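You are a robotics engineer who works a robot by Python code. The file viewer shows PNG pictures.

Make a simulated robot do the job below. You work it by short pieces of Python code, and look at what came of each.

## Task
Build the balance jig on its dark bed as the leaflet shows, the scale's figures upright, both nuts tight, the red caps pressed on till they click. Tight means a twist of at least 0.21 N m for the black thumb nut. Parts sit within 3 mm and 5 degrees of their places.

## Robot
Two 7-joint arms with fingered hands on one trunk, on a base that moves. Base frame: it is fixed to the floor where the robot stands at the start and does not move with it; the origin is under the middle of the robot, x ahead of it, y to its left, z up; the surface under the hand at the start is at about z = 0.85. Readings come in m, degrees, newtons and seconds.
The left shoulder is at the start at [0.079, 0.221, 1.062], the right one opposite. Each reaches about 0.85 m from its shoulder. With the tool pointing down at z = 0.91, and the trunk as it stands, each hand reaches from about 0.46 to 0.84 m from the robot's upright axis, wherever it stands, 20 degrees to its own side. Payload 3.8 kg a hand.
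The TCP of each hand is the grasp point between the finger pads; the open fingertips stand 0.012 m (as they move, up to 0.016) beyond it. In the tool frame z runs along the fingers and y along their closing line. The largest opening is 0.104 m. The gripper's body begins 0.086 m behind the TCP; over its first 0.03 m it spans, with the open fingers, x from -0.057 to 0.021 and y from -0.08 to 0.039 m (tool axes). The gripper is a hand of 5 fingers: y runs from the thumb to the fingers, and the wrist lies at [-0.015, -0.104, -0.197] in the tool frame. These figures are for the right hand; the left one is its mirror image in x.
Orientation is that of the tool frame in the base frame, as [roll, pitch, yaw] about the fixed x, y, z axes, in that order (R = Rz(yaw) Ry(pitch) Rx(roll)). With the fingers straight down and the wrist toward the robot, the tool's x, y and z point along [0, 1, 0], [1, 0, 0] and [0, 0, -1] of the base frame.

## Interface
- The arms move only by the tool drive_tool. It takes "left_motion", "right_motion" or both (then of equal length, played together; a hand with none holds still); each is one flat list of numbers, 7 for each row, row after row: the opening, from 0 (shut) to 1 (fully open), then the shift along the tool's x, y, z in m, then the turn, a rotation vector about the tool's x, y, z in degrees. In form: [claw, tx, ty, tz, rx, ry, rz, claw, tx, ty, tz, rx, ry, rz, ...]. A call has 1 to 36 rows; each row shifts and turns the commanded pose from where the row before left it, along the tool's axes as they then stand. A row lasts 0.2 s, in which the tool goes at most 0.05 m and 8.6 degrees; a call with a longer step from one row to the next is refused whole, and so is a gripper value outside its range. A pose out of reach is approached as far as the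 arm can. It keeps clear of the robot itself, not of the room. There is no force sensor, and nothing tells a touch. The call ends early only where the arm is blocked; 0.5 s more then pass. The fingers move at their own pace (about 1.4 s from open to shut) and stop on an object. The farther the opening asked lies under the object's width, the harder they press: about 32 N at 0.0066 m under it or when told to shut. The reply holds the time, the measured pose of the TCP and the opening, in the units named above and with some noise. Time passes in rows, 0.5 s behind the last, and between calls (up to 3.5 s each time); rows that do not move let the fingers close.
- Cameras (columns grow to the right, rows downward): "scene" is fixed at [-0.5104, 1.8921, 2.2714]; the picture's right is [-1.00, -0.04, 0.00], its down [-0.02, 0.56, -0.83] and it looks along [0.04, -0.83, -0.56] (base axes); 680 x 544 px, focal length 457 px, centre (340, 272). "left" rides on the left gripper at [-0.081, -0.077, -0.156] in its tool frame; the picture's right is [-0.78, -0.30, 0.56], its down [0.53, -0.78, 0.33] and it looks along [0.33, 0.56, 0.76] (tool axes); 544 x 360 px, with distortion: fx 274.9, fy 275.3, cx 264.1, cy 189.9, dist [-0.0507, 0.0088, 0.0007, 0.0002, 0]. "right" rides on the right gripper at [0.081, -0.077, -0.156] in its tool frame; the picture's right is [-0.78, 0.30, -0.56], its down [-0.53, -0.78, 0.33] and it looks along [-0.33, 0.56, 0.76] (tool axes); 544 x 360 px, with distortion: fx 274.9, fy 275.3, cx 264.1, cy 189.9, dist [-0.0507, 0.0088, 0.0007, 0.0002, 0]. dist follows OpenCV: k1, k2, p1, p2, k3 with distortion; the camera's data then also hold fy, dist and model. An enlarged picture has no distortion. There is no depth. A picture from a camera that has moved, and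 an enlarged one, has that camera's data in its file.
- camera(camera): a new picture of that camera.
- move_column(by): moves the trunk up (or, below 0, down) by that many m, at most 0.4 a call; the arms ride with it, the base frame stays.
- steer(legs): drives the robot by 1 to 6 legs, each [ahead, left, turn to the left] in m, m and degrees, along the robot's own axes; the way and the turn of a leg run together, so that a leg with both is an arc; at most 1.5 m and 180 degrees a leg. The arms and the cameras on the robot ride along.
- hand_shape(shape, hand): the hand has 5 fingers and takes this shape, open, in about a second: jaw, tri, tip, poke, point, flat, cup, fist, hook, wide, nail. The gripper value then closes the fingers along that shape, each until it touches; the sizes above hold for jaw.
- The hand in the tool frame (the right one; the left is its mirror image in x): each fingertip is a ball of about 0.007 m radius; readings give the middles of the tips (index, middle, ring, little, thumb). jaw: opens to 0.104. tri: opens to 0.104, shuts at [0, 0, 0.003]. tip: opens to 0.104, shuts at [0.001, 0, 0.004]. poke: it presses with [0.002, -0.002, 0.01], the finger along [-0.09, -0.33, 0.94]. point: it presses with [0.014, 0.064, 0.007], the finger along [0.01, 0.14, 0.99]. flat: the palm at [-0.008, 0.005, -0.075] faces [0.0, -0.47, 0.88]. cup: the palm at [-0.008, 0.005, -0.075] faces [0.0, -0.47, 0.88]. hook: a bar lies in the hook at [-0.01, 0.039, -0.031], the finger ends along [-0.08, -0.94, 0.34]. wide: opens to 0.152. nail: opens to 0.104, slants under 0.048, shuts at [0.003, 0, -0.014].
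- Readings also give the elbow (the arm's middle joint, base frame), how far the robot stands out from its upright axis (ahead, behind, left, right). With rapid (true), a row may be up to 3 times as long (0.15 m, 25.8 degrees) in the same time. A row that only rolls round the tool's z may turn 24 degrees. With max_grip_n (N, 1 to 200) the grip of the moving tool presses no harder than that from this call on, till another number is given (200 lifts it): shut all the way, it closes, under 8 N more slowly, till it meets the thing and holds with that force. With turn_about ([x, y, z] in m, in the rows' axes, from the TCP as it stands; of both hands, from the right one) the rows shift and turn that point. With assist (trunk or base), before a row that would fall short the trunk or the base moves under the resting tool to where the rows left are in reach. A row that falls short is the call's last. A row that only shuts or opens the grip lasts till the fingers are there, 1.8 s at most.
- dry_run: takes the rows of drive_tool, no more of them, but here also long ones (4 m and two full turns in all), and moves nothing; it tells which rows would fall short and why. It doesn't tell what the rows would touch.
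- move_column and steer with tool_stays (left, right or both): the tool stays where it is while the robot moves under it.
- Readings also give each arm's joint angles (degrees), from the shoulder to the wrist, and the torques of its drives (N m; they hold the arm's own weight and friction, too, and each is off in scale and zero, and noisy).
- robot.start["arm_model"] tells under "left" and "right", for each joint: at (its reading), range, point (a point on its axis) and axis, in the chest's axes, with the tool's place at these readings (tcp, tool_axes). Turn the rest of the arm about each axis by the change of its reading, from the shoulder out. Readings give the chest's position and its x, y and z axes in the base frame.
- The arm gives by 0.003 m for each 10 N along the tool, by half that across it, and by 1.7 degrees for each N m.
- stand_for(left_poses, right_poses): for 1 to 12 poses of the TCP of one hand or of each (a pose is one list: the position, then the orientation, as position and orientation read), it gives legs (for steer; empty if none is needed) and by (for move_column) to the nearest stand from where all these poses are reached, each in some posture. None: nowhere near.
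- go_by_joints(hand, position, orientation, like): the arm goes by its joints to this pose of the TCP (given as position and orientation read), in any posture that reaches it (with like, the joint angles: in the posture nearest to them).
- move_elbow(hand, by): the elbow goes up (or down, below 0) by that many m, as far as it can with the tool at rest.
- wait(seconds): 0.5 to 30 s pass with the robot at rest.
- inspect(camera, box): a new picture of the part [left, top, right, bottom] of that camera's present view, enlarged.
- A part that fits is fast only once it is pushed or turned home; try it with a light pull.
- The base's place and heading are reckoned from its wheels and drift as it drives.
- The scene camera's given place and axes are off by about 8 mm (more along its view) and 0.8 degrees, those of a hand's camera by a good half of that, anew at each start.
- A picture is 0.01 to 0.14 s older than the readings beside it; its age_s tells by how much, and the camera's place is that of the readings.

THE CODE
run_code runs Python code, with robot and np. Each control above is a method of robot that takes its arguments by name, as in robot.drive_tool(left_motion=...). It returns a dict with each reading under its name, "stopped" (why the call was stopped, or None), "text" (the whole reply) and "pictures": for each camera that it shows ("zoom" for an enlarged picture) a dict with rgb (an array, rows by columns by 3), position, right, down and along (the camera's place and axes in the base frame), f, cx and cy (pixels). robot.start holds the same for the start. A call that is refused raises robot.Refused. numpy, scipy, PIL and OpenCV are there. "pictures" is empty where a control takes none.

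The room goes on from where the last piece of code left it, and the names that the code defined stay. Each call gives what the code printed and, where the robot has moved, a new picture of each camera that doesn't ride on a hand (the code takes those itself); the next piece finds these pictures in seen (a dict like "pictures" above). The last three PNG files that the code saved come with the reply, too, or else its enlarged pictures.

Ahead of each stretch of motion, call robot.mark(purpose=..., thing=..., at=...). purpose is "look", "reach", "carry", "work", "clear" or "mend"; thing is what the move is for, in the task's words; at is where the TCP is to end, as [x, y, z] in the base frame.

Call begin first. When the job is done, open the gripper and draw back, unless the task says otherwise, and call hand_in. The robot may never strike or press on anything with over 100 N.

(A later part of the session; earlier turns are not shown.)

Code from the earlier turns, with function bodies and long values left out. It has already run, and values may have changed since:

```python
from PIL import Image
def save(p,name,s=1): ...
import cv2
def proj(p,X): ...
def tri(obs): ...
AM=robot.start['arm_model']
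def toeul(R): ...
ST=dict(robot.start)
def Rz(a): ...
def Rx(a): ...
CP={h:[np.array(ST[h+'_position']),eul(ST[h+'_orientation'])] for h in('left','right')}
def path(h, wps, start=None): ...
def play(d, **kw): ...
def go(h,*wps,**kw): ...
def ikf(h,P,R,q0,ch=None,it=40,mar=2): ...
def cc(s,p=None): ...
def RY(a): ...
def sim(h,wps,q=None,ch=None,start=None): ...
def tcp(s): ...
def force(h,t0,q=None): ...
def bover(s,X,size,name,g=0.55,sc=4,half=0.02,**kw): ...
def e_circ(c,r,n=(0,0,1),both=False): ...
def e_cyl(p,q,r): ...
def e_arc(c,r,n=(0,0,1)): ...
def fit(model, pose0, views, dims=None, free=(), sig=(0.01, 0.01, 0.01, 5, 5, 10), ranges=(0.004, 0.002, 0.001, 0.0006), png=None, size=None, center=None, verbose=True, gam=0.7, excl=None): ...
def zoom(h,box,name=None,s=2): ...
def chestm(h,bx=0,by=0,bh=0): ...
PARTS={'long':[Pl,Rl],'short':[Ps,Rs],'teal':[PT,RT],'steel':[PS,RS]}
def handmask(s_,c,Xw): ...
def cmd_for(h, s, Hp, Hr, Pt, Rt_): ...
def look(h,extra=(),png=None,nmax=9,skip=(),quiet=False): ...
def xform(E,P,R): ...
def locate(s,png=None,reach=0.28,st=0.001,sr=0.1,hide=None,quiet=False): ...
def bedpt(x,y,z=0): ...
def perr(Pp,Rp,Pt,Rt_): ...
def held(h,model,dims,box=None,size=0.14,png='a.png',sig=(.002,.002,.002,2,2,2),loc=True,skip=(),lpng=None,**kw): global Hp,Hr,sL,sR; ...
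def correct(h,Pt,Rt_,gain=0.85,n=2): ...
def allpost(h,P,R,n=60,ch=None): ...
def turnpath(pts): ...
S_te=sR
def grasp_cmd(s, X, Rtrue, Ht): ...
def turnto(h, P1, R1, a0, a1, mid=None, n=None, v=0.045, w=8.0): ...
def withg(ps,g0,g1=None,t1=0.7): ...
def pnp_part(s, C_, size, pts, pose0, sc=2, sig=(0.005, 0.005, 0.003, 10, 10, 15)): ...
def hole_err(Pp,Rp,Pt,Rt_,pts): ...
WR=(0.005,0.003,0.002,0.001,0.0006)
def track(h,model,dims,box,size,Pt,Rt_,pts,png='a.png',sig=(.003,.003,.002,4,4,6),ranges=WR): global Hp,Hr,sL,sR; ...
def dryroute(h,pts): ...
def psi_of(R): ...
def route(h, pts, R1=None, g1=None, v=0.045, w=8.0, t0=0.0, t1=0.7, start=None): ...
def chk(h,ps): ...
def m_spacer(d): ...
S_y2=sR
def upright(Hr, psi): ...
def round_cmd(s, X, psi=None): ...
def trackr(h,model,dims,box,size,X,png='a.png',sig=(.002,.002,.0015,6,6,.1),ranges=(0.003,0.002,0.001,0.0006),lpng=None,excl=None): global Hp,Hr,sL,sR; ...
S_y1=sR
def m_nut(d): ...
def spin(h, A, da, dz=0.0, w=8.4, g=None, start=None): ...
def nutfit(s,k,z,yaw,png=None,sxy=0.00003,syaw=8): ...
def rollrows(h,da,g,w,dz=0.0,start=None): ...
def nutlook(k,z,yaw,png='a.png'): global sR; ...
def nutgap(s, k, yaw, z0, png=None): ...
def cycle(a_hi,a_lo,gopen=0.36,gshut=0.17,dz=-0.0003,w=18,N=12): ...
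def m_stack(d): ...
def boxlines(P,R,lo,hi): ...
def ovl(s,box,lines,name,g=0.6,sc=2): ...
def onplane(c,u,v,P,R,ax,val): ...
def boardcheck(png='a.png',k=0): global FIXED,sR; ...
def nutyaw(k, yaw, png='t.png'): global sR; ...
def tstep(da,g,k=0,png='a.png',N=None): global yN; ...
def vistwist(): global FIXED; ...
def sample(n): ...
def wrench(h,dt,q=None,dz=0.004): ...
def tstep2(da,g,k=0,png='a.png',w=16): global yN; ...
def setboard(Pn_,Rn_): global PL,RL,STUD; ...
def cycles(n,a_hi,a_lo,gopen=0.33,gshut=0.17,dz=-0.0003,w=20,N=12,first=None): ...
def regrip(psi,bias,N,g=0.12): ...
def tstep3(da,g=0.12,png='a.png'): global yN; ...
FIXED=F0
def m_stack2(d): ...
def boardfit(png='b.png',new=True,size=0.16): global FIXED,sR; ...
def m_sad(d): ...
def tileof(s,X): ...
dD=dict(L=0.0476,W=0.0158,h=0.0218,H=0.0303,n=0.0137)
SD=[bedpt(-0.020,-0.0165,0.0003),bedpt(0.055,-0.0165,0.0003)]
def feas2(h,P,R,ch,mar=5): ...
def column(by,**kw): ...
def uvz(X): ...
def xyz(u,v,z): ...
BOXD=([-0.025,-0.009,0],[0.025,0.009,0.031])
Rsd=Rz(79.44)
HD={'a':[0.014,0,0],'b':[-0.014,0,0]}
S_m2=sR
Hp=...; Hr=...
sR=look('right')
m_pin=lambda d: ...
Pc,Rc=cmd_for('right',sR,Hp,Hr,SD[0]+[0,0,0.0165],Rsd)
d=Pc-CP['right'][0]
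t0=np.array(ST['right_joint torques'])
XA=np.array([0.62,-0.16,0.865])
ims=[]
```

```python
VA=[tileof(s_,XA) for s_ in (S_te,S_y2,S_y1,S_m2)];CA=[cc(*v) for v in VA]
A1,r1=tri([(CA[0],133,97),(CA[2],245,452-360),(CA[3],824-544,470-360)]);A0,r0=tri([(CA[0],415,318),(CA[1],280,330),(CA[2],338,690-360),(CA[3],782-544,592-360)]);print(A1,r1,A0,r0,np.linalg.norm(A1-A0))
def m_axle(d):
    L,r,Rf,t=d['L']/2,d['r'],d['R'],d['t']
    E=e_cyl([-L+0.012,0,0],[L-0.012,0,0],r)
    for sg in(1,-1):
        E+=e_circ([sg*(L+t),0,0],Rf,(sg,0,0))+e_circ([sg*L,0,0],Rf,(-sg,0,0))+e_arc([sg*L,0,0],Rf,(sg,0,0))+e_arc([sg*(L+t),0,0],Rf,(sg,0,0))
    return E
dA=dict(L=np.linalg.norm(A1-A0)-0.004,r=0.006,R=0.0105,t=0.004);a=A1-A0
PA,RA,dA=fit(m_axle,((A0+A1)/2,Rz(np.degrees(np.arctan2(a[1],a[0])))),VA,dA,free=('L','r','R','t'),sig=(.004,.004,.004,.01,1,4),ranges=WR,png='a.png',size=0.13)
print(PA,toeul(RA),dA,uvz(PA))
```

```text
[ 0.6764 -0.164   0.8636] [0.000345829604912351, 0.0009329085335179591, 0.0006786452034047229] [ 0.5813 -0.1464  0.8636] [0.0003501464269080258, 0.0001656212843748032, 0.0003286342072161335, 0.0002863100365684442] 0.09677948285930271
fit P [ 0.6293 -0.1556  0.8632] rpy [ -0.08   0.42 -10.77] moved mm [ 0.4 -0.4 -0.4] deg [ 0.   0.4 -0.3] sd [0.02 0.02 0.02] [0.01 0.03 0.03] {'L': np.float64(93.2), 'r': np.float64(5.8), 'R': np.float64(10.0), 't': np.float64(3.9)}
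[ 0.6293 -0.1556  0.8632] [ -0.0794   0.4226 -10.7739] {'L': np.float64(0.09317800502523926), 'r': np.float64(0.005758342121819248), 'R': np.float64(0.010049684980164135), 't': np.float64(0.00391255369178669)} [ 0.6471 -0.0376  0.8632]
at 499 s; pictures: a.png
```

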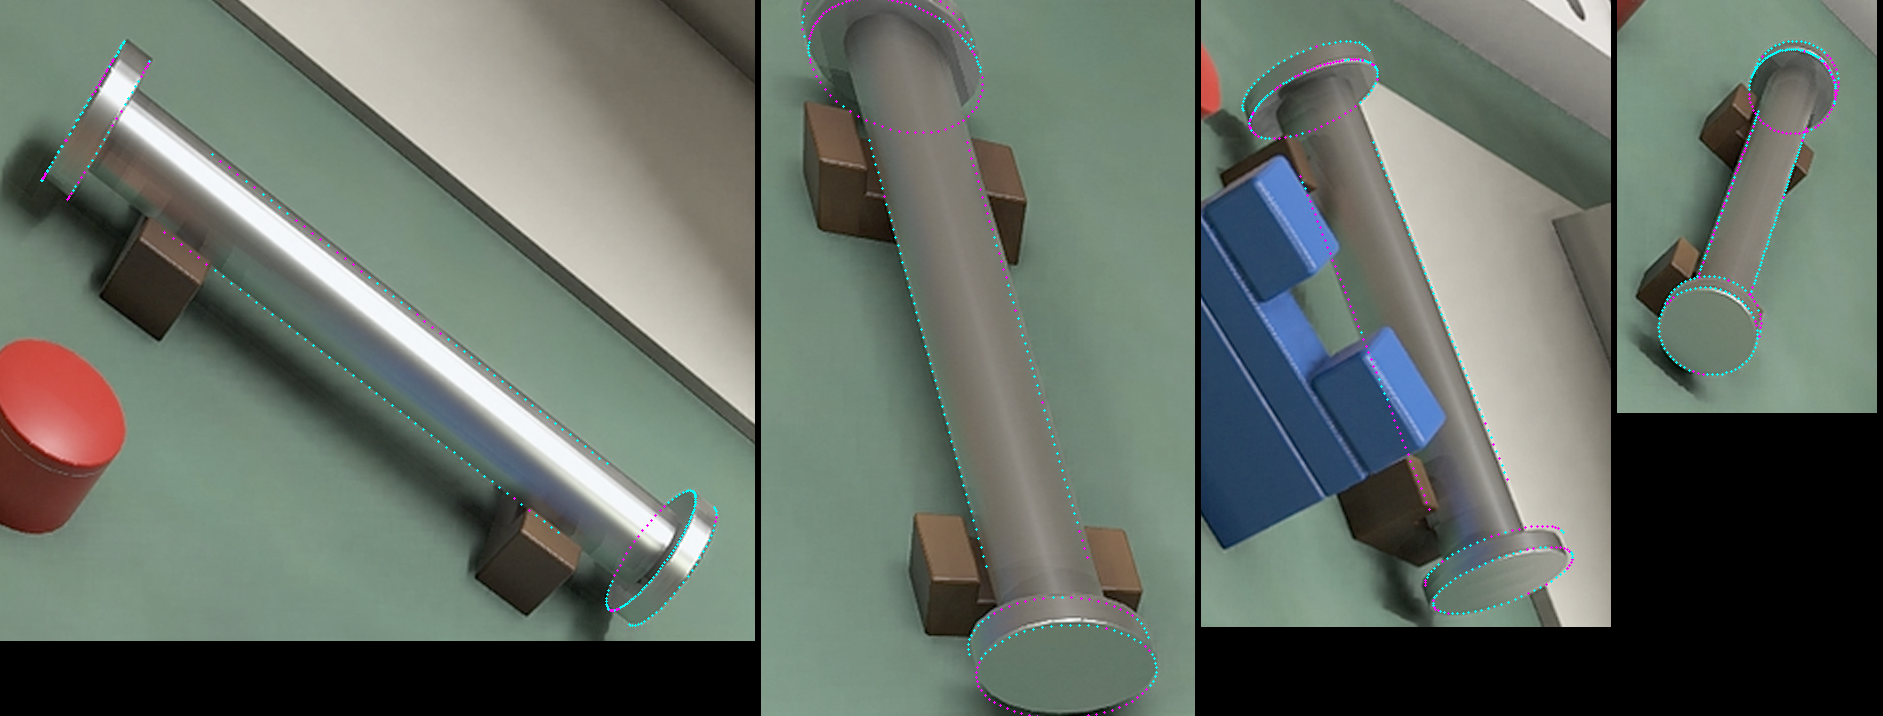

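```python
PA=np.array([0.6293,-0.1556,0.8636]);RA=Rz(-10.7);dA.update(r=0.006,R=0.010,t=0.004,L=0.0932);PARTS['axle']=(PA,RA)
AX=bedpt(0.0175,-0.0165,0.0);print(AX,(SD[0]+SD[1])/2)
print(AM['right']['range'],{k:v for k,v in ST.items() if 'stands' in k or 'base' in k})
for hh in (0.27,0.22,0.18,0.14,0.10):
    ch=chestm(hh,0.040,0.279,-0.2);print('h',hh)
    for nm,P_,ps_ in (('pick',PA+[0,0,0.002],-100.6),('place',(SD[0]+SD[1])/2+[0,0,0.03],-100.6)):
        print('  ',nm);allpost('right',P_,RY(ps_),n=30,ch=ch)
```

```text
[ 0.3244 -0.0847  0.8713] [ 0.3244 -0.0847  0.8716]
[[-66.0, 170.0], [-23.0, 147.0], [-147.0, 147.0], [2.0, 144.0], [-164.0, 164.0], [-115.0, 115.0], [-172.0, 172.0]] {'stands out': [0.519, 0.345, 0.504, 0.581]}
h 0.27
   pick
   place
    m18 [51, 68, -93, 117, -137, 97, -20] elbow [ 0.15 -0.2   1.26]
    m16 [-14, -6, 10, 116, 139, 99, -98] elbow [0.01 0.09 1.06]
    m4 [-11, -19, 17, 117, -51, -90, 74] elbow [0.03 0.15 1.07]
    m1 [96, 56, -146, 116, -121, 81, -7] elbow [ 0.23 -0.17  1.34]
    m1 [-3, 53, -29, 116, -163, 111, -44] elbow [ 0.06 -0.17  1.16]
h 0.22
   pick
   place
    m14 [63, 73, -99, 124, -131, 101, -21] elbow [ 0.15 -0.21  1.24]
    m9 [-10, -14, 13, 124, 131, 101, -109] elbow [0.03 0.12 1.01]
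    m6 [-9, -17, 14, 124, -51, -98, 69] elbow [0.03 0.14 1.02]
    m2 [9, 65, -40, 124, -148, 113, -35] elbow [ 0.09 -0.2   1.16]
    m1 [-65, 130, 20, 124, -112, 76, -6] elbow [ 0.24 -0.16  1.36]
h 0.18
   pick
    m22 [61, 5, 24, 24, -56, -81, 92] elbow [0.32 0.02 1.14]
    m21 [79, 20, -123, 23, 83, -76, 113] elbow [ 0.33 -0.02  1.18]
    m21 [79, 21, -120, 23, -100, 77, -67] elbow [ 0.33 -0.02  1.18]
    m4 [83, 2, 143, 24, 0, 64, -79] elbow [0.34 0.03 1.19]
    m1 [80, 0, 128, 23, -163, -65, 98] elbow [0.34 0.03 1.19]
   place
    m14 [101, 73, -133, 130, -122, 98, -17] elbow [ 0.16 -0.22  1.26]
    m8 [55, 77, -84, 130, -130, 107, -24] elbow [ 0.13 -0.22  1.21]
    m3 [-6, -20, 15, 130, -56, -101, 62] elbow [0.05 0.15 0.98]
    m2 [21, 73, -48, 130, 43, -113, 150] elbow [ 0.11 -0.22  1.17]
    m2 [112, 69, -145, 130, 61, -94, 166] elbow [ 0.18 -0.21  1.28]
h 0.14
   pick
    m29 [86, 34, -107, 46, 67, -86, 119] elbow [ 0.32 -0.08  1.17]
    m25 [80, 35, -94, 46, -124, 90, -63] elbow [ 0.32 -0.09  1.15]
    m22 [55, 5, 14, 46, 135, 93, -97] elbow [0.31 0.03 1.05]
    m20 [54, 7, 10, 46, -40, -95, 85] elbow [0.31 0.02 1.05]
    m13 [93, -10, 126, 46, 22, 57, -89] elbow [0.36 0.08 1.19]
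   place
    m7 [108, 80, -130, 137, 59, -105, 160] elbow [ 0.15 -0.23  1.22]
    m3 [-1, -20, 14, 137, -58, -107, 55] elbow [0.07 0.15 0.94]
    m2 [-1, -21, 14, 137, 121, 106, -125] elbow [0.07 0.16 0.94]
    m1 [37, 81, -56, 137, -128, 114, -26] elbow [ 0.12 -0.23  1.17]
    m1 [124, 77, -146, 137, -118, 102, -18] elbow [ 0.16 -0.22  1.24]
h 0.1
   pick
    m15 [106, 35, -132, 58, -95, 82, -56] elbow [ 0.34 -0.09  1.19]
    m13 [62, -10, 40, 58, 107, 88, -110] elbow [0.34 0.09 1.03]
    m10 [54, 12, 1, 59, -31, -105, 82] elbow [ 0.31 -0.    1.  ]
    m10 [69, 38, -56, 58, 29, -105, 109] elbow [ 0.31 -0.1   1.07]
    m7 [101, -16, 120, 59, -150, -56, 83] elbow [0.37 0.11 1.18]
   place
    m2 [128, 85, -138, 142, -117, 112, -23] elbow [ 0.13 -0.23  1.18]
    m2 [5, -21, 13, 142, -64, -111, 47] elbow [0.11 0.16 0.9 ]
    m2 [-32, 98, 21, 142, 66, -108, 159] elbow [ 0.14 -0.23  1.2 ]
    m1 [135, 84, -146, 142, 64, -111, 157] elbow [ 0.13 -0.23  1.18]
    m1 [5, -17, 12, 142, 118, 114, -132] elbow [0.1  0.14 0.89]
at 499 s; pictures: none, as the robot has not moved
```

```python
AXc=(SD[0]+SD[1])/2+[0,0,0.0278]
print((RY(-100.6)@Rx(20))@[-0.015,-0.104,-0.197],(RY(-100.6)@Rx(-20))@[-0.015,-0.104,-0.197])
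for hh in (0.16,0.14):
  for tl in (-20,-30):
    ch=chestm(hh,0.040,0.279,-0.2);print('h',hh,'tilt',tl)
    q,e=ikf('right',PA+[0,0,0.002],RY(-100.6),np.array([84,30,-107,40,67,-84,117.]),ch);print(q.round(),e)
    sim('right',[(PA+[-0.03,0.02,0.07],RY(-100.6)),(np.array([0.42,-0.09,0.95]),RY(-100.6)@Rx(tl*.8)),(AXc+[0,0,0.03],RY(-100.6)@Rx(tl)),(AXc,RY(-100.6)@Rx(tl))],q=q,ch=ch,start=(PA+[0,0,0.002],RY(-100.6)))
```

```text
[-0.0092  0.0326  0.2207] [0.0156 0.165  0.1495]
h 0.16 tilt -20
[  82.   29. -107.   38.   67.  -83.  117.] 8.373683732282747e-05
[ 0.5993 -0.1356  0.9336] q [91.0, 42.0, -108.0, 64.0, 66.0, -94.0, 125.0] err 0.0001 worst 0.0001 elbow [ 0.3  -0.12  1.22]
[ 0.42 -0.09  0.95] q [105.0, 54.0, -127.0, 113.0, 68.0, -113.0, 159.0] err 0.0001 worst 0.0001 elbow [ 0.25 -0.17  1.26]
[ 0.3244 -0.0847  0.9294] q [109.0, 59.0, -139.0, 129.0, 67.0, -113.0, 170.0] err 0.0158 worst 0.0158 elbow [ 0.23 -0.18  1.26]
[ 0.3244 -0.0847  0.8994] q [99.0, 59.0, -133.0, 126.0, 62.0, -113.0, 170.0] err 0.0165 worst 0.0165 elbow [ 0.23 -0.18  1.24]
h 0.16 tilt -30
[  82.   29. -107.   38.   67.  -83.  117.] 8.373683732282747e-05
[ 0.5993 -0.1356  0.9336] q [91.0, 42.0, -108.0, 64.0, 66.0, -94.0, 125.0] err 0.0001 worst 0.0001 elbow [ 0.3  -0.12  1.22]
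[ 0.42 -0.09  0.95] q [110.0, 44.0, -136.0, 110.0, 73.0, -112.0, 164.0] err 0.0002 worst 0.0002 elbow [ 0.28 -0.13  1.28]
[ 0.3244 -0.0847  0.9294] q [111.0, 48.0, -144.0, 123.0, 73.0, -113.0, 170.0] err 0.0365 worst 0.0365 elbow [ 0.27 -0.15  1.28]
[ 0.3244 -0.0847  0.8994] q [103.0, 49.0, -140.0, 119.0, 68.0, -113.0, 170.0] err 0.0381 worst 0.0381 elbow [ 0.27 -0.15  1.25]
h 0.14 tilt -20
[  86.   34. -107.   46.   67.  -86.  119.] 6.846607767179397e-06
[ 0.5993 -0.1356  0.9336] q [95.0, 44.0, -107.0, 68.0, 66.0, -97.0, 126.0] err 0.0001 worst 0.0001 elbow [ 0.3  -0.13  1.21]
[ 0.42 -0.09  0.95] q [114.0, 54.0, -131.0, 116.0, 71.0, -113.0, 159.0] err 0.0000 worst 0.0001 elbow [ 0.25 -0.17  1.26]
[ 0.3244 -0.0847  0.9294] q [119.0, 59.0, -143.0, 133.0, 70.0, -113.0, 170.0] err 0.0165 worst 0.0165 elbow [ 0.23 -0.18  1.26]
[ 0.3244 -0.0847  0.8994] q [108.0, 60.0, -138.0, 130.0, 65.0, -113.0, 170.0] err 0.0184 worst 0.0184 elbow [ 0.23 -0.19  1.24]
h 0.14 tilt -30
[  86.   34. -107.   46.   67.  -86.  119.] 6.846607767179397e-06
[ 0.5993 -0.1356  0.9336] q [95.0, 44.0, -107.0, 68.0, 66.0, -97.0, 126.0] err 0.0001 worst 0.0001 elbow [ 0.3  -0.13  1.21]
[ 0.42 -0.09  0.95] q [117.0, 44.0, -139.0, 114.0, 76.0, -113.0, 164.0] err 0.0001 worst 0.0002 elbow [ 0.28 -0.13  1.28]
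[ 0.3244 -0.0847  0.9294] q [117.0, 48.0, -145.0, 126.0, 76.0, -113.0, 170.0] err 0.0389 worst 0.0389 elbow [ 0.27 -0.15  1.27]
[ 0.3244 -0.0847  0.8994] q [111.0, 49.0, -144.0, 123.0, 71.0, -113.0, 170.0] err 0.0400 worst 0.0400 elbow [ 0.27 -0.15  1.25]
at 499 s; pictures: none, as the robot has not moved
```

```python
for hh in (0.16,):
  ch=chestm(hh,0.040,0.279,-0.2)
  q,e=ikf('right',PA+[0,0,0.002],RY(-100.6),np.array([84,30,-107,40,67,-84,117.]),ch);print(q.round(),e)
  for tl in (0,15,25):
    print('h',hh,'tilt',tl)
    sim('right',[(PA+[-0.03,0.02,0.07],RY(-100.6)),(np.array([0.42,-0.09,0.95]),RY(-100.6)@Rx(tl*.8)),(AXc+[0,0,0.03],RY(-100.6)@Rx(tl)),(AXc,RY(-100.6)@Rx(tl))],q=q,ch=ch,start=(PA+[0,0,0.002],RY(-100.6)))
  print('half turn')
  sim('right',[(PA+[-0.03,0.04,0.07],RY(-95)),(np.array([0.50,-0.04,0.95]),RY(-50)),(np.array([0.42,-0.04,0.96]),RY(0)),(np.array([0.35,-0.07,0.95]),RY(45)),(AXc+[0,0,0.03],RY(79.4)),(AXc,RY(79.4))],q=q,ch=ch,start=(PA+[0,0,0.002],RY(-100.6)))
  allpost('right',AXc,RY(79.4),n=30,ch=ch)
```

```text
[  82.   29. -107.   38.   67.  -83.  117.] 8.373683732282747e-05
h 0.16 tilt 0
[ 0.5993 -0.1356  0.9336] q [91.0, 42.0, -108.0, 64.0, 66.0, -94.0, 125.0] err 0.0001 worst 0.0001 elbow [ 0.3  -0.12  1.22]
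[ 0.42 -0.09  0.95] q [96.0, 69.0, -110.0, 117.0, 65.0, -107.0, 149.0] err 0.0000 worst 0.0001 elbow [ 0.2  -0.2   1.24]
[ 0.3244 -0.0847  0.9294] q [93.0, 81.0, -114.0, 136.0, 59.0, -108.0, 158.0] err 0.0000 worst 0.0000 elbow [ 0.14 -0.23  1.23]
[ 0.3244 -0.0847  0.8994] q [90.0, 78.0, -117.0, 133.0, 56.0, -104.0, 160.0] err 0.0000 worst 0.0000 elbow [ 0.15 -0.22  1.22]
h 0.16 tilt 15
[ 0.5993 -0.1356  0.9336] q [91.0, 42.0, -108.0, 64.0, 66.0, -94.0, 125.0] err 0.0001 worst 0.0001 elbow [ 0.3  -0.12  1.22]
[ 0.42 -0.09  0.95] q [96.0, 76.0, -106.0, 118.0, 69.0, -98.0, 143.0] err 0.0000 worst 0.0001 elbow [ 0.16 -0.22  1.24]
[ 0.3244 -0.0847  0.9294] q [93.0, 94.0, -110.0, 137.0, 63.0, -95.0, 146.0] err 0.0001 worst 0.0001 elbow [ 0.07 -0.24  1.23]
[ 0.3244 -0.0847  0.8994] q [90.0, 91.0, -113.0, 134.0, 60.0, -91.0, 148.0] err 0.0000 worst 0.0000 elbow [ 0.08 -0.23  1.23]
h 0.16 tilt 25
[ 0.5993 -0.1356  0.9336] q [91.0, 42.0, -108.0, 64.0, 66.0, -94.0, 125.0] err 0.0001 worst 0.0001 elbow [ 0.3  -0.12  1.22]
[ 0.42 -0.09  0.95] q [95.0, 81.0, -104.0, 118.0, 73.0, -92.0, 138.0] err 0.0000 worst 0.0001 elbow [ 0.14 -0.23  1.23]
[ 0.3244 -0.0847  0.9294] q [92.0, 101.0, -107.0, 135.0, 69.0, -86.0, 138.0] err 0.0001 worst 0.0001 elbow [ 0.04 -0.23  1.23]
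[ 0.3244 -0.0847  0.8994] q [90.0, 98.0, -111.0, 133.0, 65.0, -82.0, 139.0] err 0.0000 worst 0.0000 elbow [ 0.05 -0.24  1.23]
half turn
[ 0.5993 -0.1156  0.9336] q [92.0, 42.0, -108.0, 69.0, 65.0, -93.0, 125.0] err 0.0001 worst 0.0001 elbow [ 0.3  -0.12  1.23]
[ 0.5  -0.04  0.95] q [100.0, 66.0, -114.0, 118.0, 48.0, -84.0, 110.0] err 0.0000 worst 0.0001 elbow [ 0.21 -0.2   1.24]
[ 0.42 -0.04  0.96] q [104.0, 99.0, -117.0, 136.0, 49.0, -53.0, 51.0] err 0.0001 worst 0.0002 elbow [ 0.05 -0.23  1.22]
[ 0.35 -0.07  0.95] q [99.0, 114.0, -113.0, 129.0, 100.0, -48.0, -39.0] err 0.0000 worst 0.0002 elbow [-0.03 -0.22  1.22]
[ 0.3244 -0.0847  0.9294] q [102.0, 107.0, -117.0, 117.0, 117.0, -65.0, -81.0] err 0.0000 worst 0.0000 elbow [ 0.01 -0.23  1.21]
[ 0.3244 -0.0847  0.8994] q [101.0, 105.0, -121.0, 115.0, 117.0, -60.0, -84.0] err 0.0000 worst 0.0000 elbow [ 0.02 -0.23  1.22]
    m29 [90, 103, -112, 115, 120, -58, -85] elbow [ 0.02 -0.23  1.23]
    m29 [85, 103, -108, 115, -59, 57, 94] elbow [ 0.02 -0.23  1.23]
    m19 [-22, 42, 30, 115, 86, -96, -76] elbow [-0.   -0.15  1.04]
    m15 [-25, 132, -30, 115, 15, 39, 39] elbow [ 0.17 -0.17  1.39]
    m14 [-52, 68, 39, 115, -72, 69, 101] elbow [-0.   -0.22  1.16]
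at 499 s; pictures: none, as the robot has not moved
```

```python
P0=CP['right'][0]
robot.mark(purpose='clear',thing='blue saddle',at=list(P0+[0,0,0.065]))
ps=path('right',[dict(g=0.29,jump=True,n=1),dict(d=[0,0,0.065],n=3)])
play({'right':ps})
sR=look('right',quiet=True);locate(sR)
Pp,Rp,_=fit(m_sad,(SD[0],Rsd),[sR],dD,sig=(.002,.002,.002,2,2,3),ranges=WR,png='a.png',excl=handmask,size=0.07);perr(Pp,Rp,SD[0],Rsd)
Rg=RY(-100.7)@Rx(1)
ps=route('right',[(np.array([0.36,-0.075,0.96]),-28),(np.array([0.47,-0.075,0.96]),-60)],g1=0.27)
chk('right',ps)
sim('right',[(p,r) for p,r,g in ps[1::2]])
```

```text
right t 501.2 P [ 0.2895 -0.0801  0.9497] o [178.5, -2.5, 81.2] err mm [-0.2  0.3  2.9] deg [ 0.  -0.2  0.1] w 0.029 q [-0.0, 109.0, -63.0, 138.0, -20.0, -38.0, 124.0]
  located: tcp [ 0.2892 -0.0783  0.9472] shift [-0.3  0.6 -0.9] -cmd [-0.5  2.1  0.4] deg [ 0.17 -0.09  0.1 ] 6 tiles
fit P [ 0.288  -0.0777  0.8717] rpy [-0.03  0.24 79.29] moved mm [0.5 0.2 0.1] deg [-0.2  0.  -0.2] sd [0.12 0.13 0.4 ] [0.19 0.14 0.13] {}
ERR mm [0.5 0.2 0.1] deg [-0.24  0.02 -0.15]
7 rows: every row is in reach
right 
[ 0.342  -0.0755  0.9587] q [-0.0, 100.0, -49.0, 136.0, 7.0, -51.0, 111.0] err 0.0001 worst 0.0001 elbow [ 0.07 -0.23  1.38]
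[ 0.3964 -0.075   0.96  ] q [4.0, 82.0, -40.0, 129.0, 19.0, -70.0, 101.0] err 0.0001 worst 0.0002 elbow [ 0.08 -0.23  1.29]
[ 0.4473 -0.075   0.96  ] q [14.0, 63.0, -38.0, 117.0, 19.0, -87.0, 98.0] err 0.0001 worst 0.0001 elbow [ 0.11 -0.2   1.21]
at 501 s; pictures: scene, a.png
```

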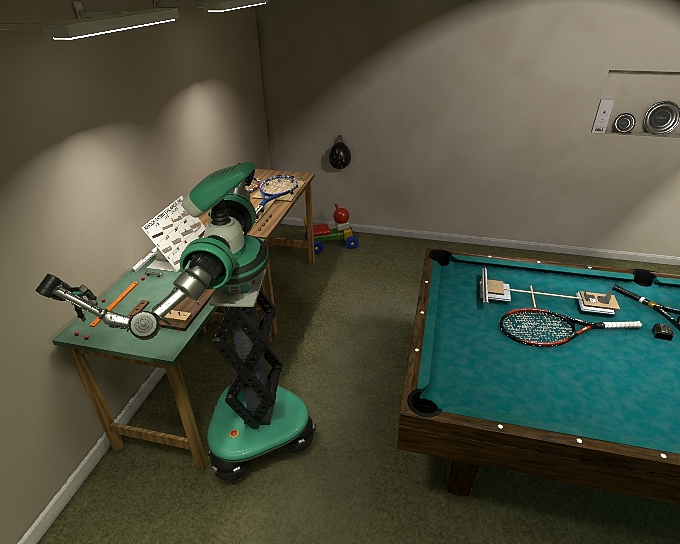

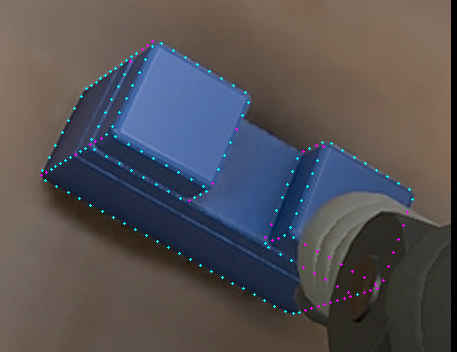

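```python
PARTS['sad2']=(np.r_[Pp[:2],0.8716],Rz(toeul(Rp)[2]));FIXED['sad2']=(m_sad,dD)
robot.mark(purpose='reach',thing='steel axle',at=list(PA+[0,0,0.002]))
play({'right':ps})
column(-0.11,tool_stays='right')
print(ST['right_elbow'])
HTA=np.array([0,-0.0008,0.0025])
Pg=PA-Rg@HTA
ps=route('right',[(np.array([0.58,-0.105,0.94]),-92),(Pg+[0,0.002,0.032],-100.7)],R1=Rg)
chk('right',ps+path('right',[dict(P=Pg,n=2)],start=ps[-1]))
q=sim('right',[(p,r) for p,r,g in ps[1::2]]+[(Pg,Rg)])
```

```text
right t 503.2 P [ 0.469  -0.0757  0.9606] o [-179.8, 0.0, 30.3] err mm [-1.  -0.7  0.6] deg [0.2 0.1 0.3] w 0.0273 q [20.0, 57.0, -40.0, 111.0, 19.0, -93.0, 99.0]
left moved [   0.4   -1.3 -108.3] now [0.499  0.5985 1.0905] q [48.0, 47.0, -10.0, 87.0, 92.0, -114.0, -63.0]
right moved [-0.2  0.7 -0.1] now [ 0.4688 -0.075   0.9605] q [27.0, 64.0, -31.0, 124.0, 30.0, -106.0, 96.0]
505.5 [-0.31, 0.146] [0.0296, 0.2775, 1.2391]
[0.1506, -0.1975, 1.1134]
9 rows: every row is in reach
right 
[ 0.507  -0.0792  0.9578] q [38.0, 54.0, -38.0, 111.0, 27.0, -113.0, 101.0] err 0.0002 worst 0.0002 elbow [ 0.2  -0.17  1.1 ]
[ 0.5572 -0.0951  0.947 ] q [53.0, 48.0, -50.0, 91.0, 30.0, -113.0, 110.0] err 0.0000 worst 0.0001 elbow [ 0.25 -0.14  1.11]
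[ 0.6108 -0.1319  0.9176] q [61.0, 37.0, -52.0, 63.0, 26.0, -106.0, 109.0] err 0.0000 worst 0.0001 elbow [ 0.29 -0.1   1.12]
[ 0.6291 -0.1564  0.8661] q [63.0, 29.0, -53.0, 42.0, 23.0, -95.0, 108.0] err 0.0000 worst 0.0001 elbow [ 0.31 -0.07  1.12]
at 505 s; pictures: scene
```

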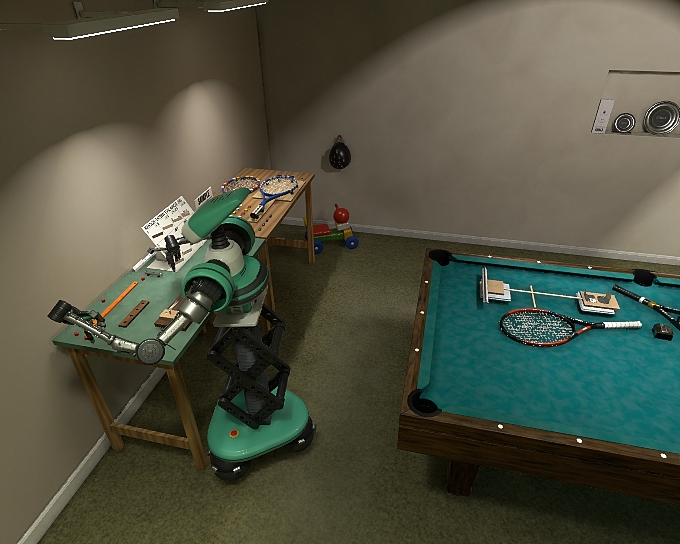

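```python
ps=route('right',[(np.array([0.58,-0.105,0.94]),-92),(Pg+[0.001,0.005,0.03],-100.7)],R1=Rg)
play({'right':ps})
sR=look('right');save(sR['p'],'b.png',2);P,R=tcp(sR)
Pb,Rb,_=fit(m_axle,(PA,RA),[sR],dA,sig=(.002,.002,.0003,.01,.2,1),ranges=WR,png='a.png',excl=handmask,size=0.13)
print(R.T@(Pb-P)*1000,toeul(R.T@Rb),ST['right_fingertips'])
```

```text
right t 507.8 P [ 0.6302 -0.1501  0.8941] o [-179.1, 0.0, -10.4] err mm [ 0.1  1.3 -2. ] deg [-0.1  0.   0.3] w 0.0273 q [60.0, 29.0, -43.0, 48.0, 15.0, -100.0, 104.0]
snap 272 right used {'c3': 0.01} not [] 
   tcp [ 0.6291 -0.1488  0.894 ] -cmd mm [-1.   2.6 -2.1] deg [-0.07  0.01  0.21] -rd [-1.1  1.3 -0.1]
fit P [ 0.629  -0.1554  0.8636] rpy [ -0.01   0.03 -10.73] moved mm [-0.3  0.2 -0. ] deg [ 0.  0. -0.] sd [0.06 0.08 0.17] [0.01 0.1  0.08] {}
[ 1.0598  7.0264 30.2638] [179.062   -0.0251   0.2418] [[0.0077, 0.0221, 0.0034], [-0.0072, 0.0209, 0.0039], [-0.0244, -0.0079, -0.0549], [-0.0362, -0.0082, -0.0619], [0.0, -0.0219, 0.0031]]
at 508 s; pictures: scene, b.png, a.png
```

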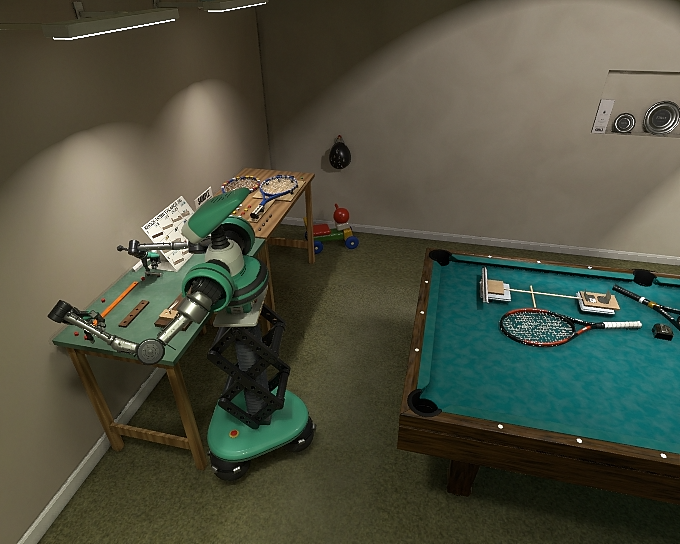

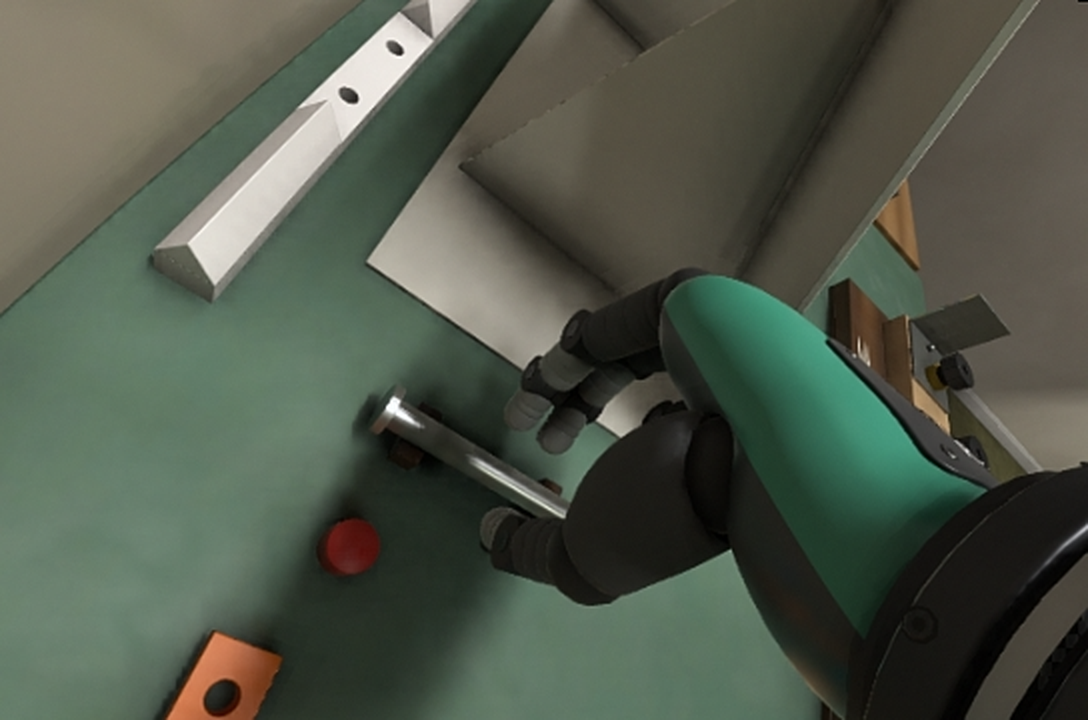

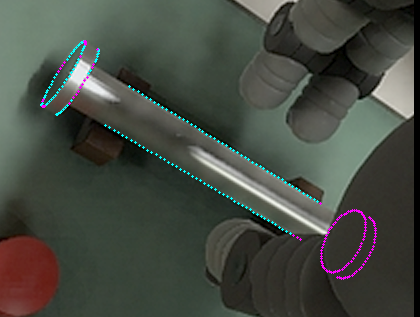

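```python
S_m4=sR
for box,k in (([65,90,165,156],5.4),([130,10,230,76],5.4),([100,50,200,116],5.4),([150,0,250,66],5.4)):
    t=zoom('right',box);t['k']=k;sR['z'].append(t)
Pc,Rc=grasp_cmd(sR,Pb,Rg,HTA);Pc[2]-=0.0005
go('right',dict(P=Pc,R=Rc,g=0.24,n=3))
sR=look('right');P,R=tcp(sR)
Pb,Rb,_=fit(m_axle,(PA,RA),[sR],dA,sig=(.002,.002,.0003,.01,.2,1),ranges=WR,png='a.png',excl=handmask,size=0.13)
e=R.T@(Pb-P)-HTA;print(e*1000,toeul(R.T@Rb),ST['right_fingertips'])
save(sR['p'],'b.png',2)
```

```text
right t 508.9 P [ 0.6306 -0.1587  0.8649] o [-178.9, 0.0, -10.8] err mm [ 0.8  0.2 -2.8] deg [ 0.  -0.   0.1] w 0.024 q [60.0, 27.0, -44.0, 41.0, 14.0, -95.0, 104.0]
snap 273 right used {'c3': 0.02} not [] 
   tcp [ 0.6302 -0.1574  0.8647] -cmd mm [ 0.4  1.5 -3. ] deg [ 0.   -0.02  0.01] -rd [-0.4  1.3 -0.2]
fit P [ 0.6292 -0.1556  0.8636] rpy [  0.    -0.01 -10.51] moved mm [-0.1 -0.   0. ] deg [-0.  -0.   0.2] sd [0.06 0.08 0.17] [0.01 0.1  0.09] {}
[-1.377  -0.7286 -1.3928] [178.9314  -0.0132  -0.3859] [[0.0089, 0.0199, 0.0043], [-0.0066, 0.0209, 0.0039], [-0.0244, -0.0079, -0.0549], [-0.0359, -0.0077, -0.0619], [-0.0002, -0.0201, 0.0021]]
at 509 s; pictures: scene, a.png, b.png
```

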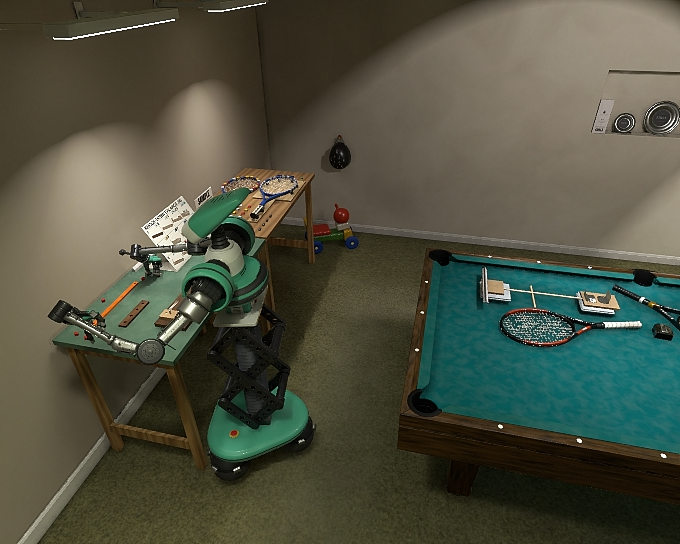

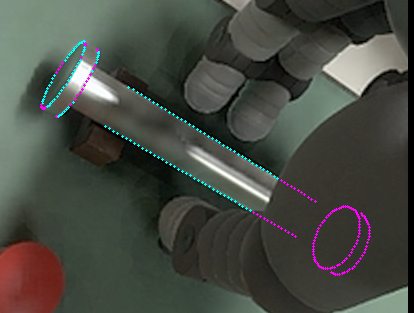

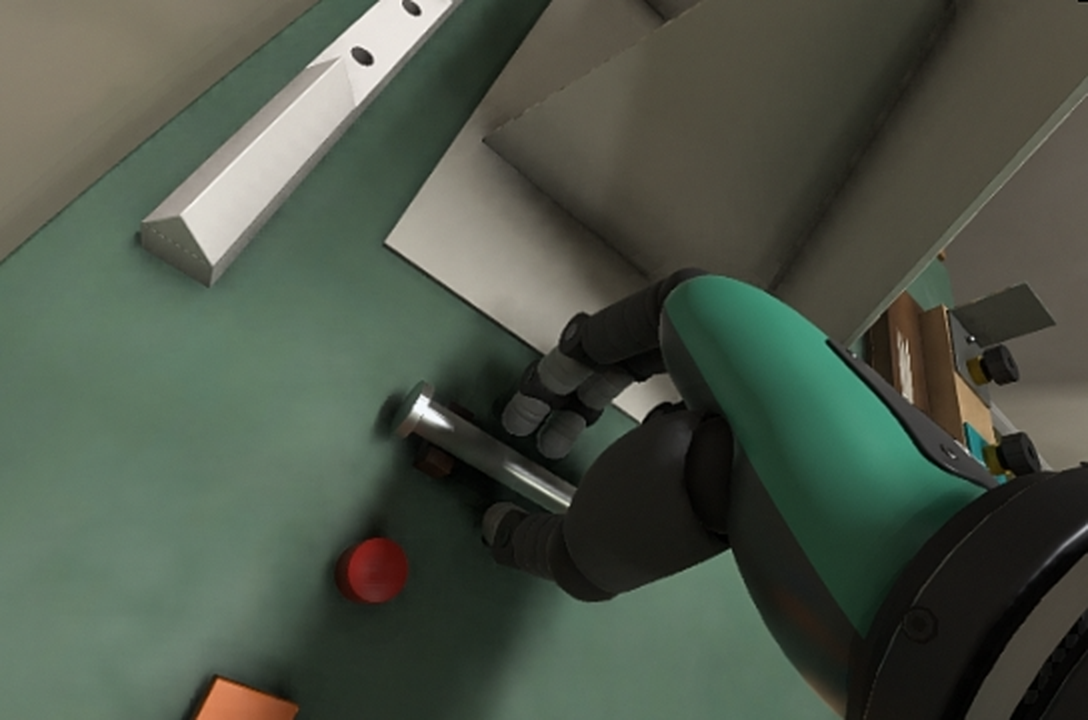

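```python
go('right',dict(d=[-0.0008,0.0004,0.0013],g=0.17,n=1),dict(g=0.05,jump=True,n=2),max_grip_n=12)
print(ST['right_fingertips'])
sR=look('right');P,R=tcp(sR)
Pp,Rp,_=fit(m_axle,(PA,RA),[sR],dA,sig=(.002,.002,.001,.01,1,2),ranges=WR,png='a.png',excl=handmask,size=0.13)
Hp,Hr=R.T@(Pp-P),R.T@Rp;print(Hp*1000,toeul(Hr))
```

```text
right t 510.6 P [ 0.6291 -0.1579  0.8676] o [-178.9, 0.0, -10.9] err mm [ 0.1  0.6 -1.4] deg [ 0. -0.  0.] w 0.0081 q [60.0, 27.0, -43.0, 42.0, 14.0, -96.0, 105.0]
[[0.0088, 0.011, 0.0046], [-0.0083, 0.0099, 0.0041], [-0.0246, -0.0071, -0.0618], [-0.0352, -0.0079, -0.0671], [0.0002, -0.0111, 0.0026]]
snap 274 right used {'c3': 0.02} not [] 
   tcp [ 0.6292 -0.1567  0.8671] -cmd mm [ 0.2  1.7 -1.9] deg [-0.02 -0.01 -0.04] -rd [ 0.1  1.2 -0.5]
fit P [ 0.6289 -0.1567  0.8638] rpy [ -0.     0.01 -10.4 ] moved mm [-0.4 -1.1  0.2] deg [0.  0.  0.3] sd [0.15 0.23 0.5 ] [0.01 0.22 0.14] {}
[-0.3682  0.091   3.2636] [178.9462  -0.0393  -0.5494]
at 511 s; pictures: scene, a.png
```

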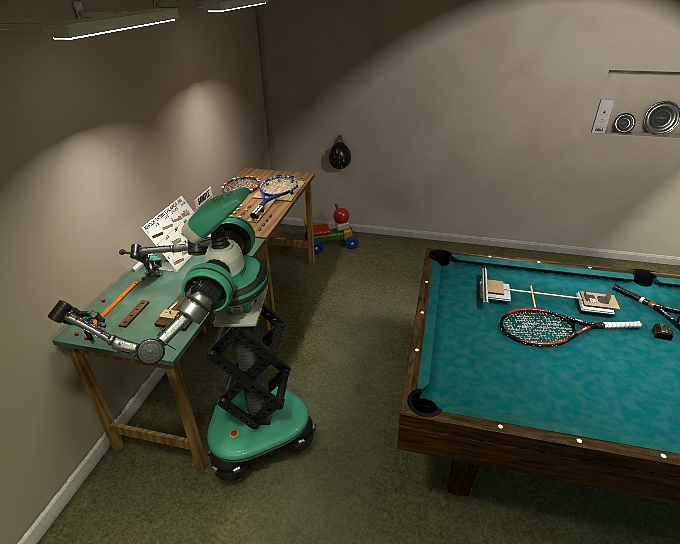

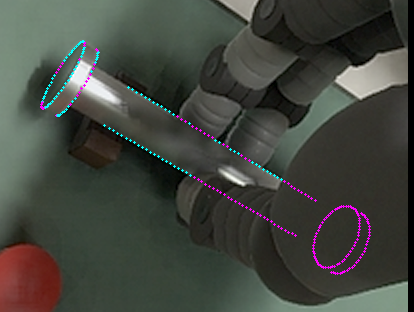

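```python
AXc=(PARTS['sad1'][0]+PARTS['sad2'][0])/2+[0,0,0.0278];a=PARTS['sad1'][0]-PARTS['sad2'][0];yawA=np.degrees(np.arctan2(a[1],a[0]));print(AXc,yawA,np.linalg.norm(a))
P0=CP['right'][0]
for tl in (15,22):
    RAt=Rz(yawA)@Rx(tl)
    Pc,Rc=cmd_for('right',sR,Hp,Hr,AXc+[0,0,0.022],RAt);print(Pc,toeul(Rc),Rc@[-0.015,-0.104,-0.197])
    ps=path('right',[dict(d=[0,0.0005,0.016],n=2,ease=False)])
    ps+=route('right',[(P0+[-0.02,0.025,0.06],-100.6),(np.array([0.52,-0.10,0.945]),-100.6),(np.array([0.37,-0.087,0.945]),-100.6),(Pc,psi_of(Rc))],R1=Rc,start=ps[-1])
    chk('right',ps+path('right',[dict(d=[0,0,-0.024],n=2)],start=ps[-1]))
```

```text
[ 0.3249 -0.0848  0.8994] -11.016119311186857 0.07520384567145871
[ 0.3249 -0.0875  0.9265] [-163.9308    0.1204  -11.5102] [-0.0052  0.0474  0.2181]
13 rows: every row is in reach
right 
[ 0.3249 -0.0878  0.9263] [-156.9311    0.1797  -11.4918] [-0.0103  0.021   0.222 ]
13 rows: every row is in reach
right
at 511 s; pictures: scene
```

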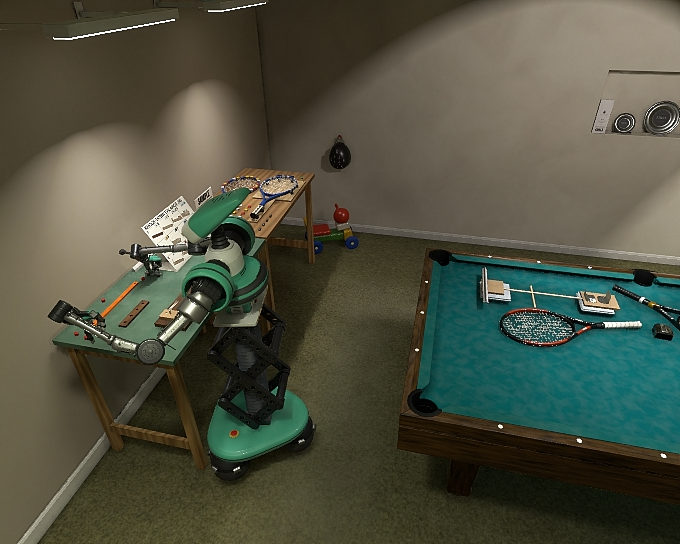

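```python
RAt=Rz(yawA)@Rx(15)
Pc,Rc=cmd_for('right',sR,Hp,Hr,AXc+[0,0,0.02],RAt);Pc[2]-=0.0015
ps=path('right',[dict(d=[0,0.0005,0.016],n=2,ease=False)])
ps+=route('right',[(P0+[-0.02,0.025,0.06],-100.6),(np.array([0.52,-0.10,0.945]),-100.6),(np.array([0.37,-0.087,0.945]),-100.6),(Pc,psi_of(Rc))],R1=Rc,start=ps[-1])
robot.mark(purpose='carry',thing='steel axle',at=list(Pc-[0,0,0.02]))
play({'right':ps})
BOXA=([-0.051,-0.008,-0.008],[0.051,0.008,0.008]);HA={'far':[0.0375,0,0],'near':[-0.0375,0,0]}
Pp,Rp=track('right',m_axle,dA,BOXA,0.13,AXc,RAt,HA,sig=(.002,.002,.0015,.01,3,3))
save(sR['p'],'b.png',2)
```

```text
right t 513.3 P [ 0.3242 -0.0894  0.9225] o [-164.0, -0.1, -11.6] err mm [-0.7 -1.9 -0.5] deg [-0.1 -0.2 -0.1] w 0.0078 q [32.0, 97.0, -52.0, 137.0, 66.0, -88.0, 148.0]
t 513.3 in hand [-0.1  0.4  3.4] [178.8  -0.8  -0.3] tips [[7.8, 11.4, 4.2], [-9.4, 11.4, 4.2], [0.2, -11.1, 2.6]] w 0.0078
ERR mm [-0.7 -2.8 19.6] deg [-0.09  0.43 -0.08]
   far err mm [-0.7 -2.9 19.3]
   near err mm [-0.7 -2.8 19.8]
at 513 s; pictures: scene, a.png, b.png
```

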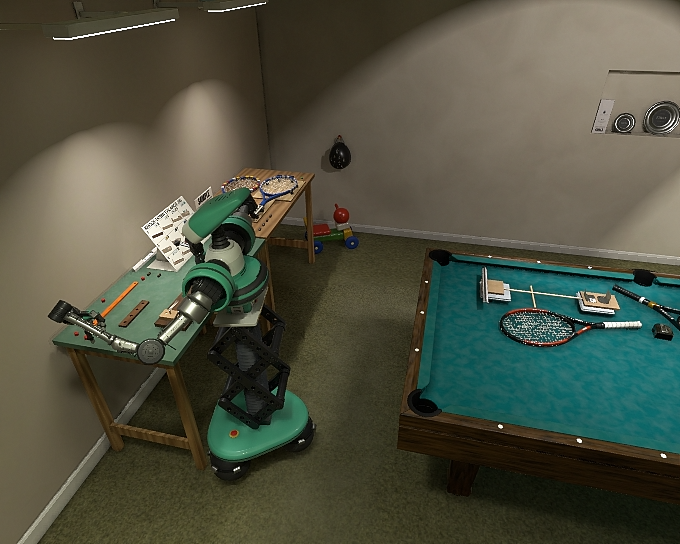

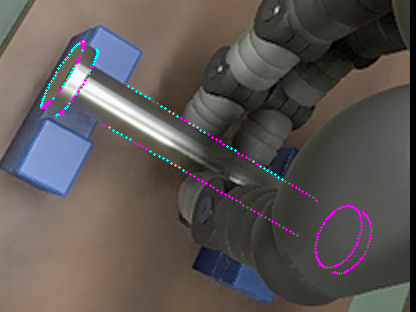

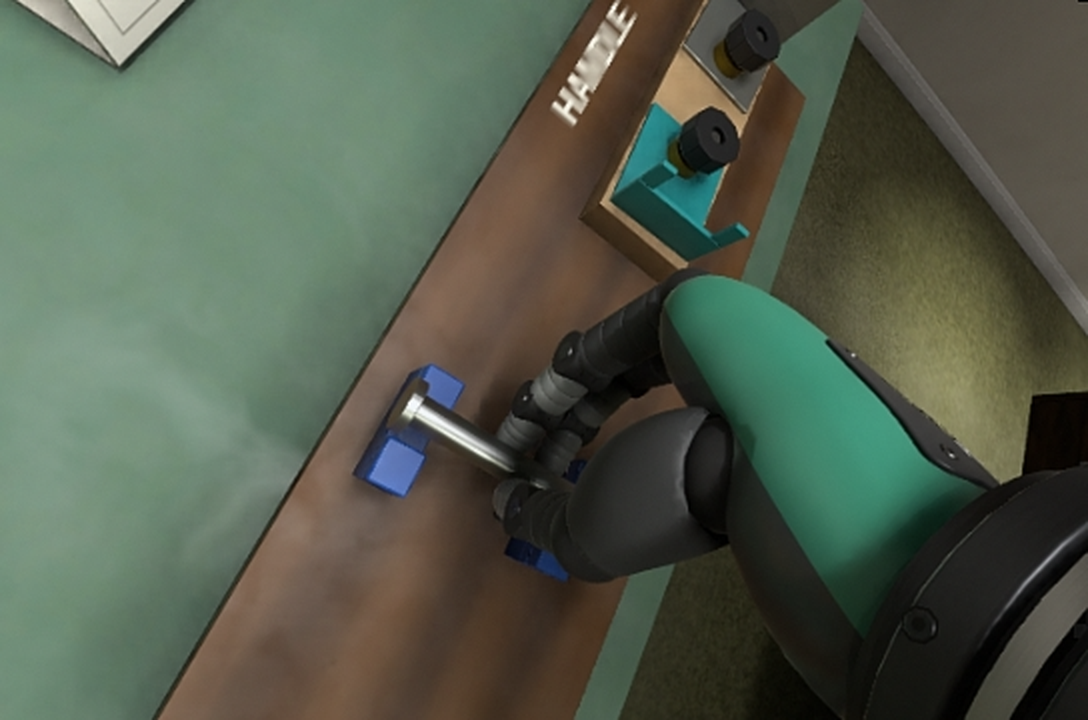

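```python
go('right',dict(d=[0.0006,0.0022,-0.0055],n=2))
Pp,Rp=track('right',m_axle,dA,BOXA,0.13,AXc,RAt,HA,sig=(.001,.001,.001,.01,2,2))
bover(sR,AXc+Rz(yawA)@[0.04,0,0.005],0.05,'b.png',sc=3,half=0.04,lines=boxlines(*PARTS['sad1'],[-.0238,-.0079,0.0218],[-0.00685,0.0079,0.0303])+boxlines(*PARTS['sad1'],[.00685,-.0079,0.0218],[0.0238,0.0079,0.0303]))
```

```text
right t 514.3 P [ 0.3252 -0.0855  0.9166] o [-164.1, 0.1, -11.6] err mm [-0.3 -0.2 -0.9] deg [-0.2  0.  -0.1] w 0.0078 q [32.0, 95.0, -52.0, 136.0, 65.0, -89.0, 149.0]
t 514.3 in hand [-0.4  0.4  3.5] [178.7  -1.   -0.3] tips [[7.8, 11.4, 4.2], [-9.4, 11.4, 4.2], [0.2, -11.1, 2.6]] w 0.0078
ERR mm [-0.   0.5 12.8] deg [-0.1   0.89 -0.  ]
   far err mm [-0.   0.5 12.2]
   near err mm [-0.   0.5 13.3]
at 514 s; pictures: scene, a.png, b.png
```

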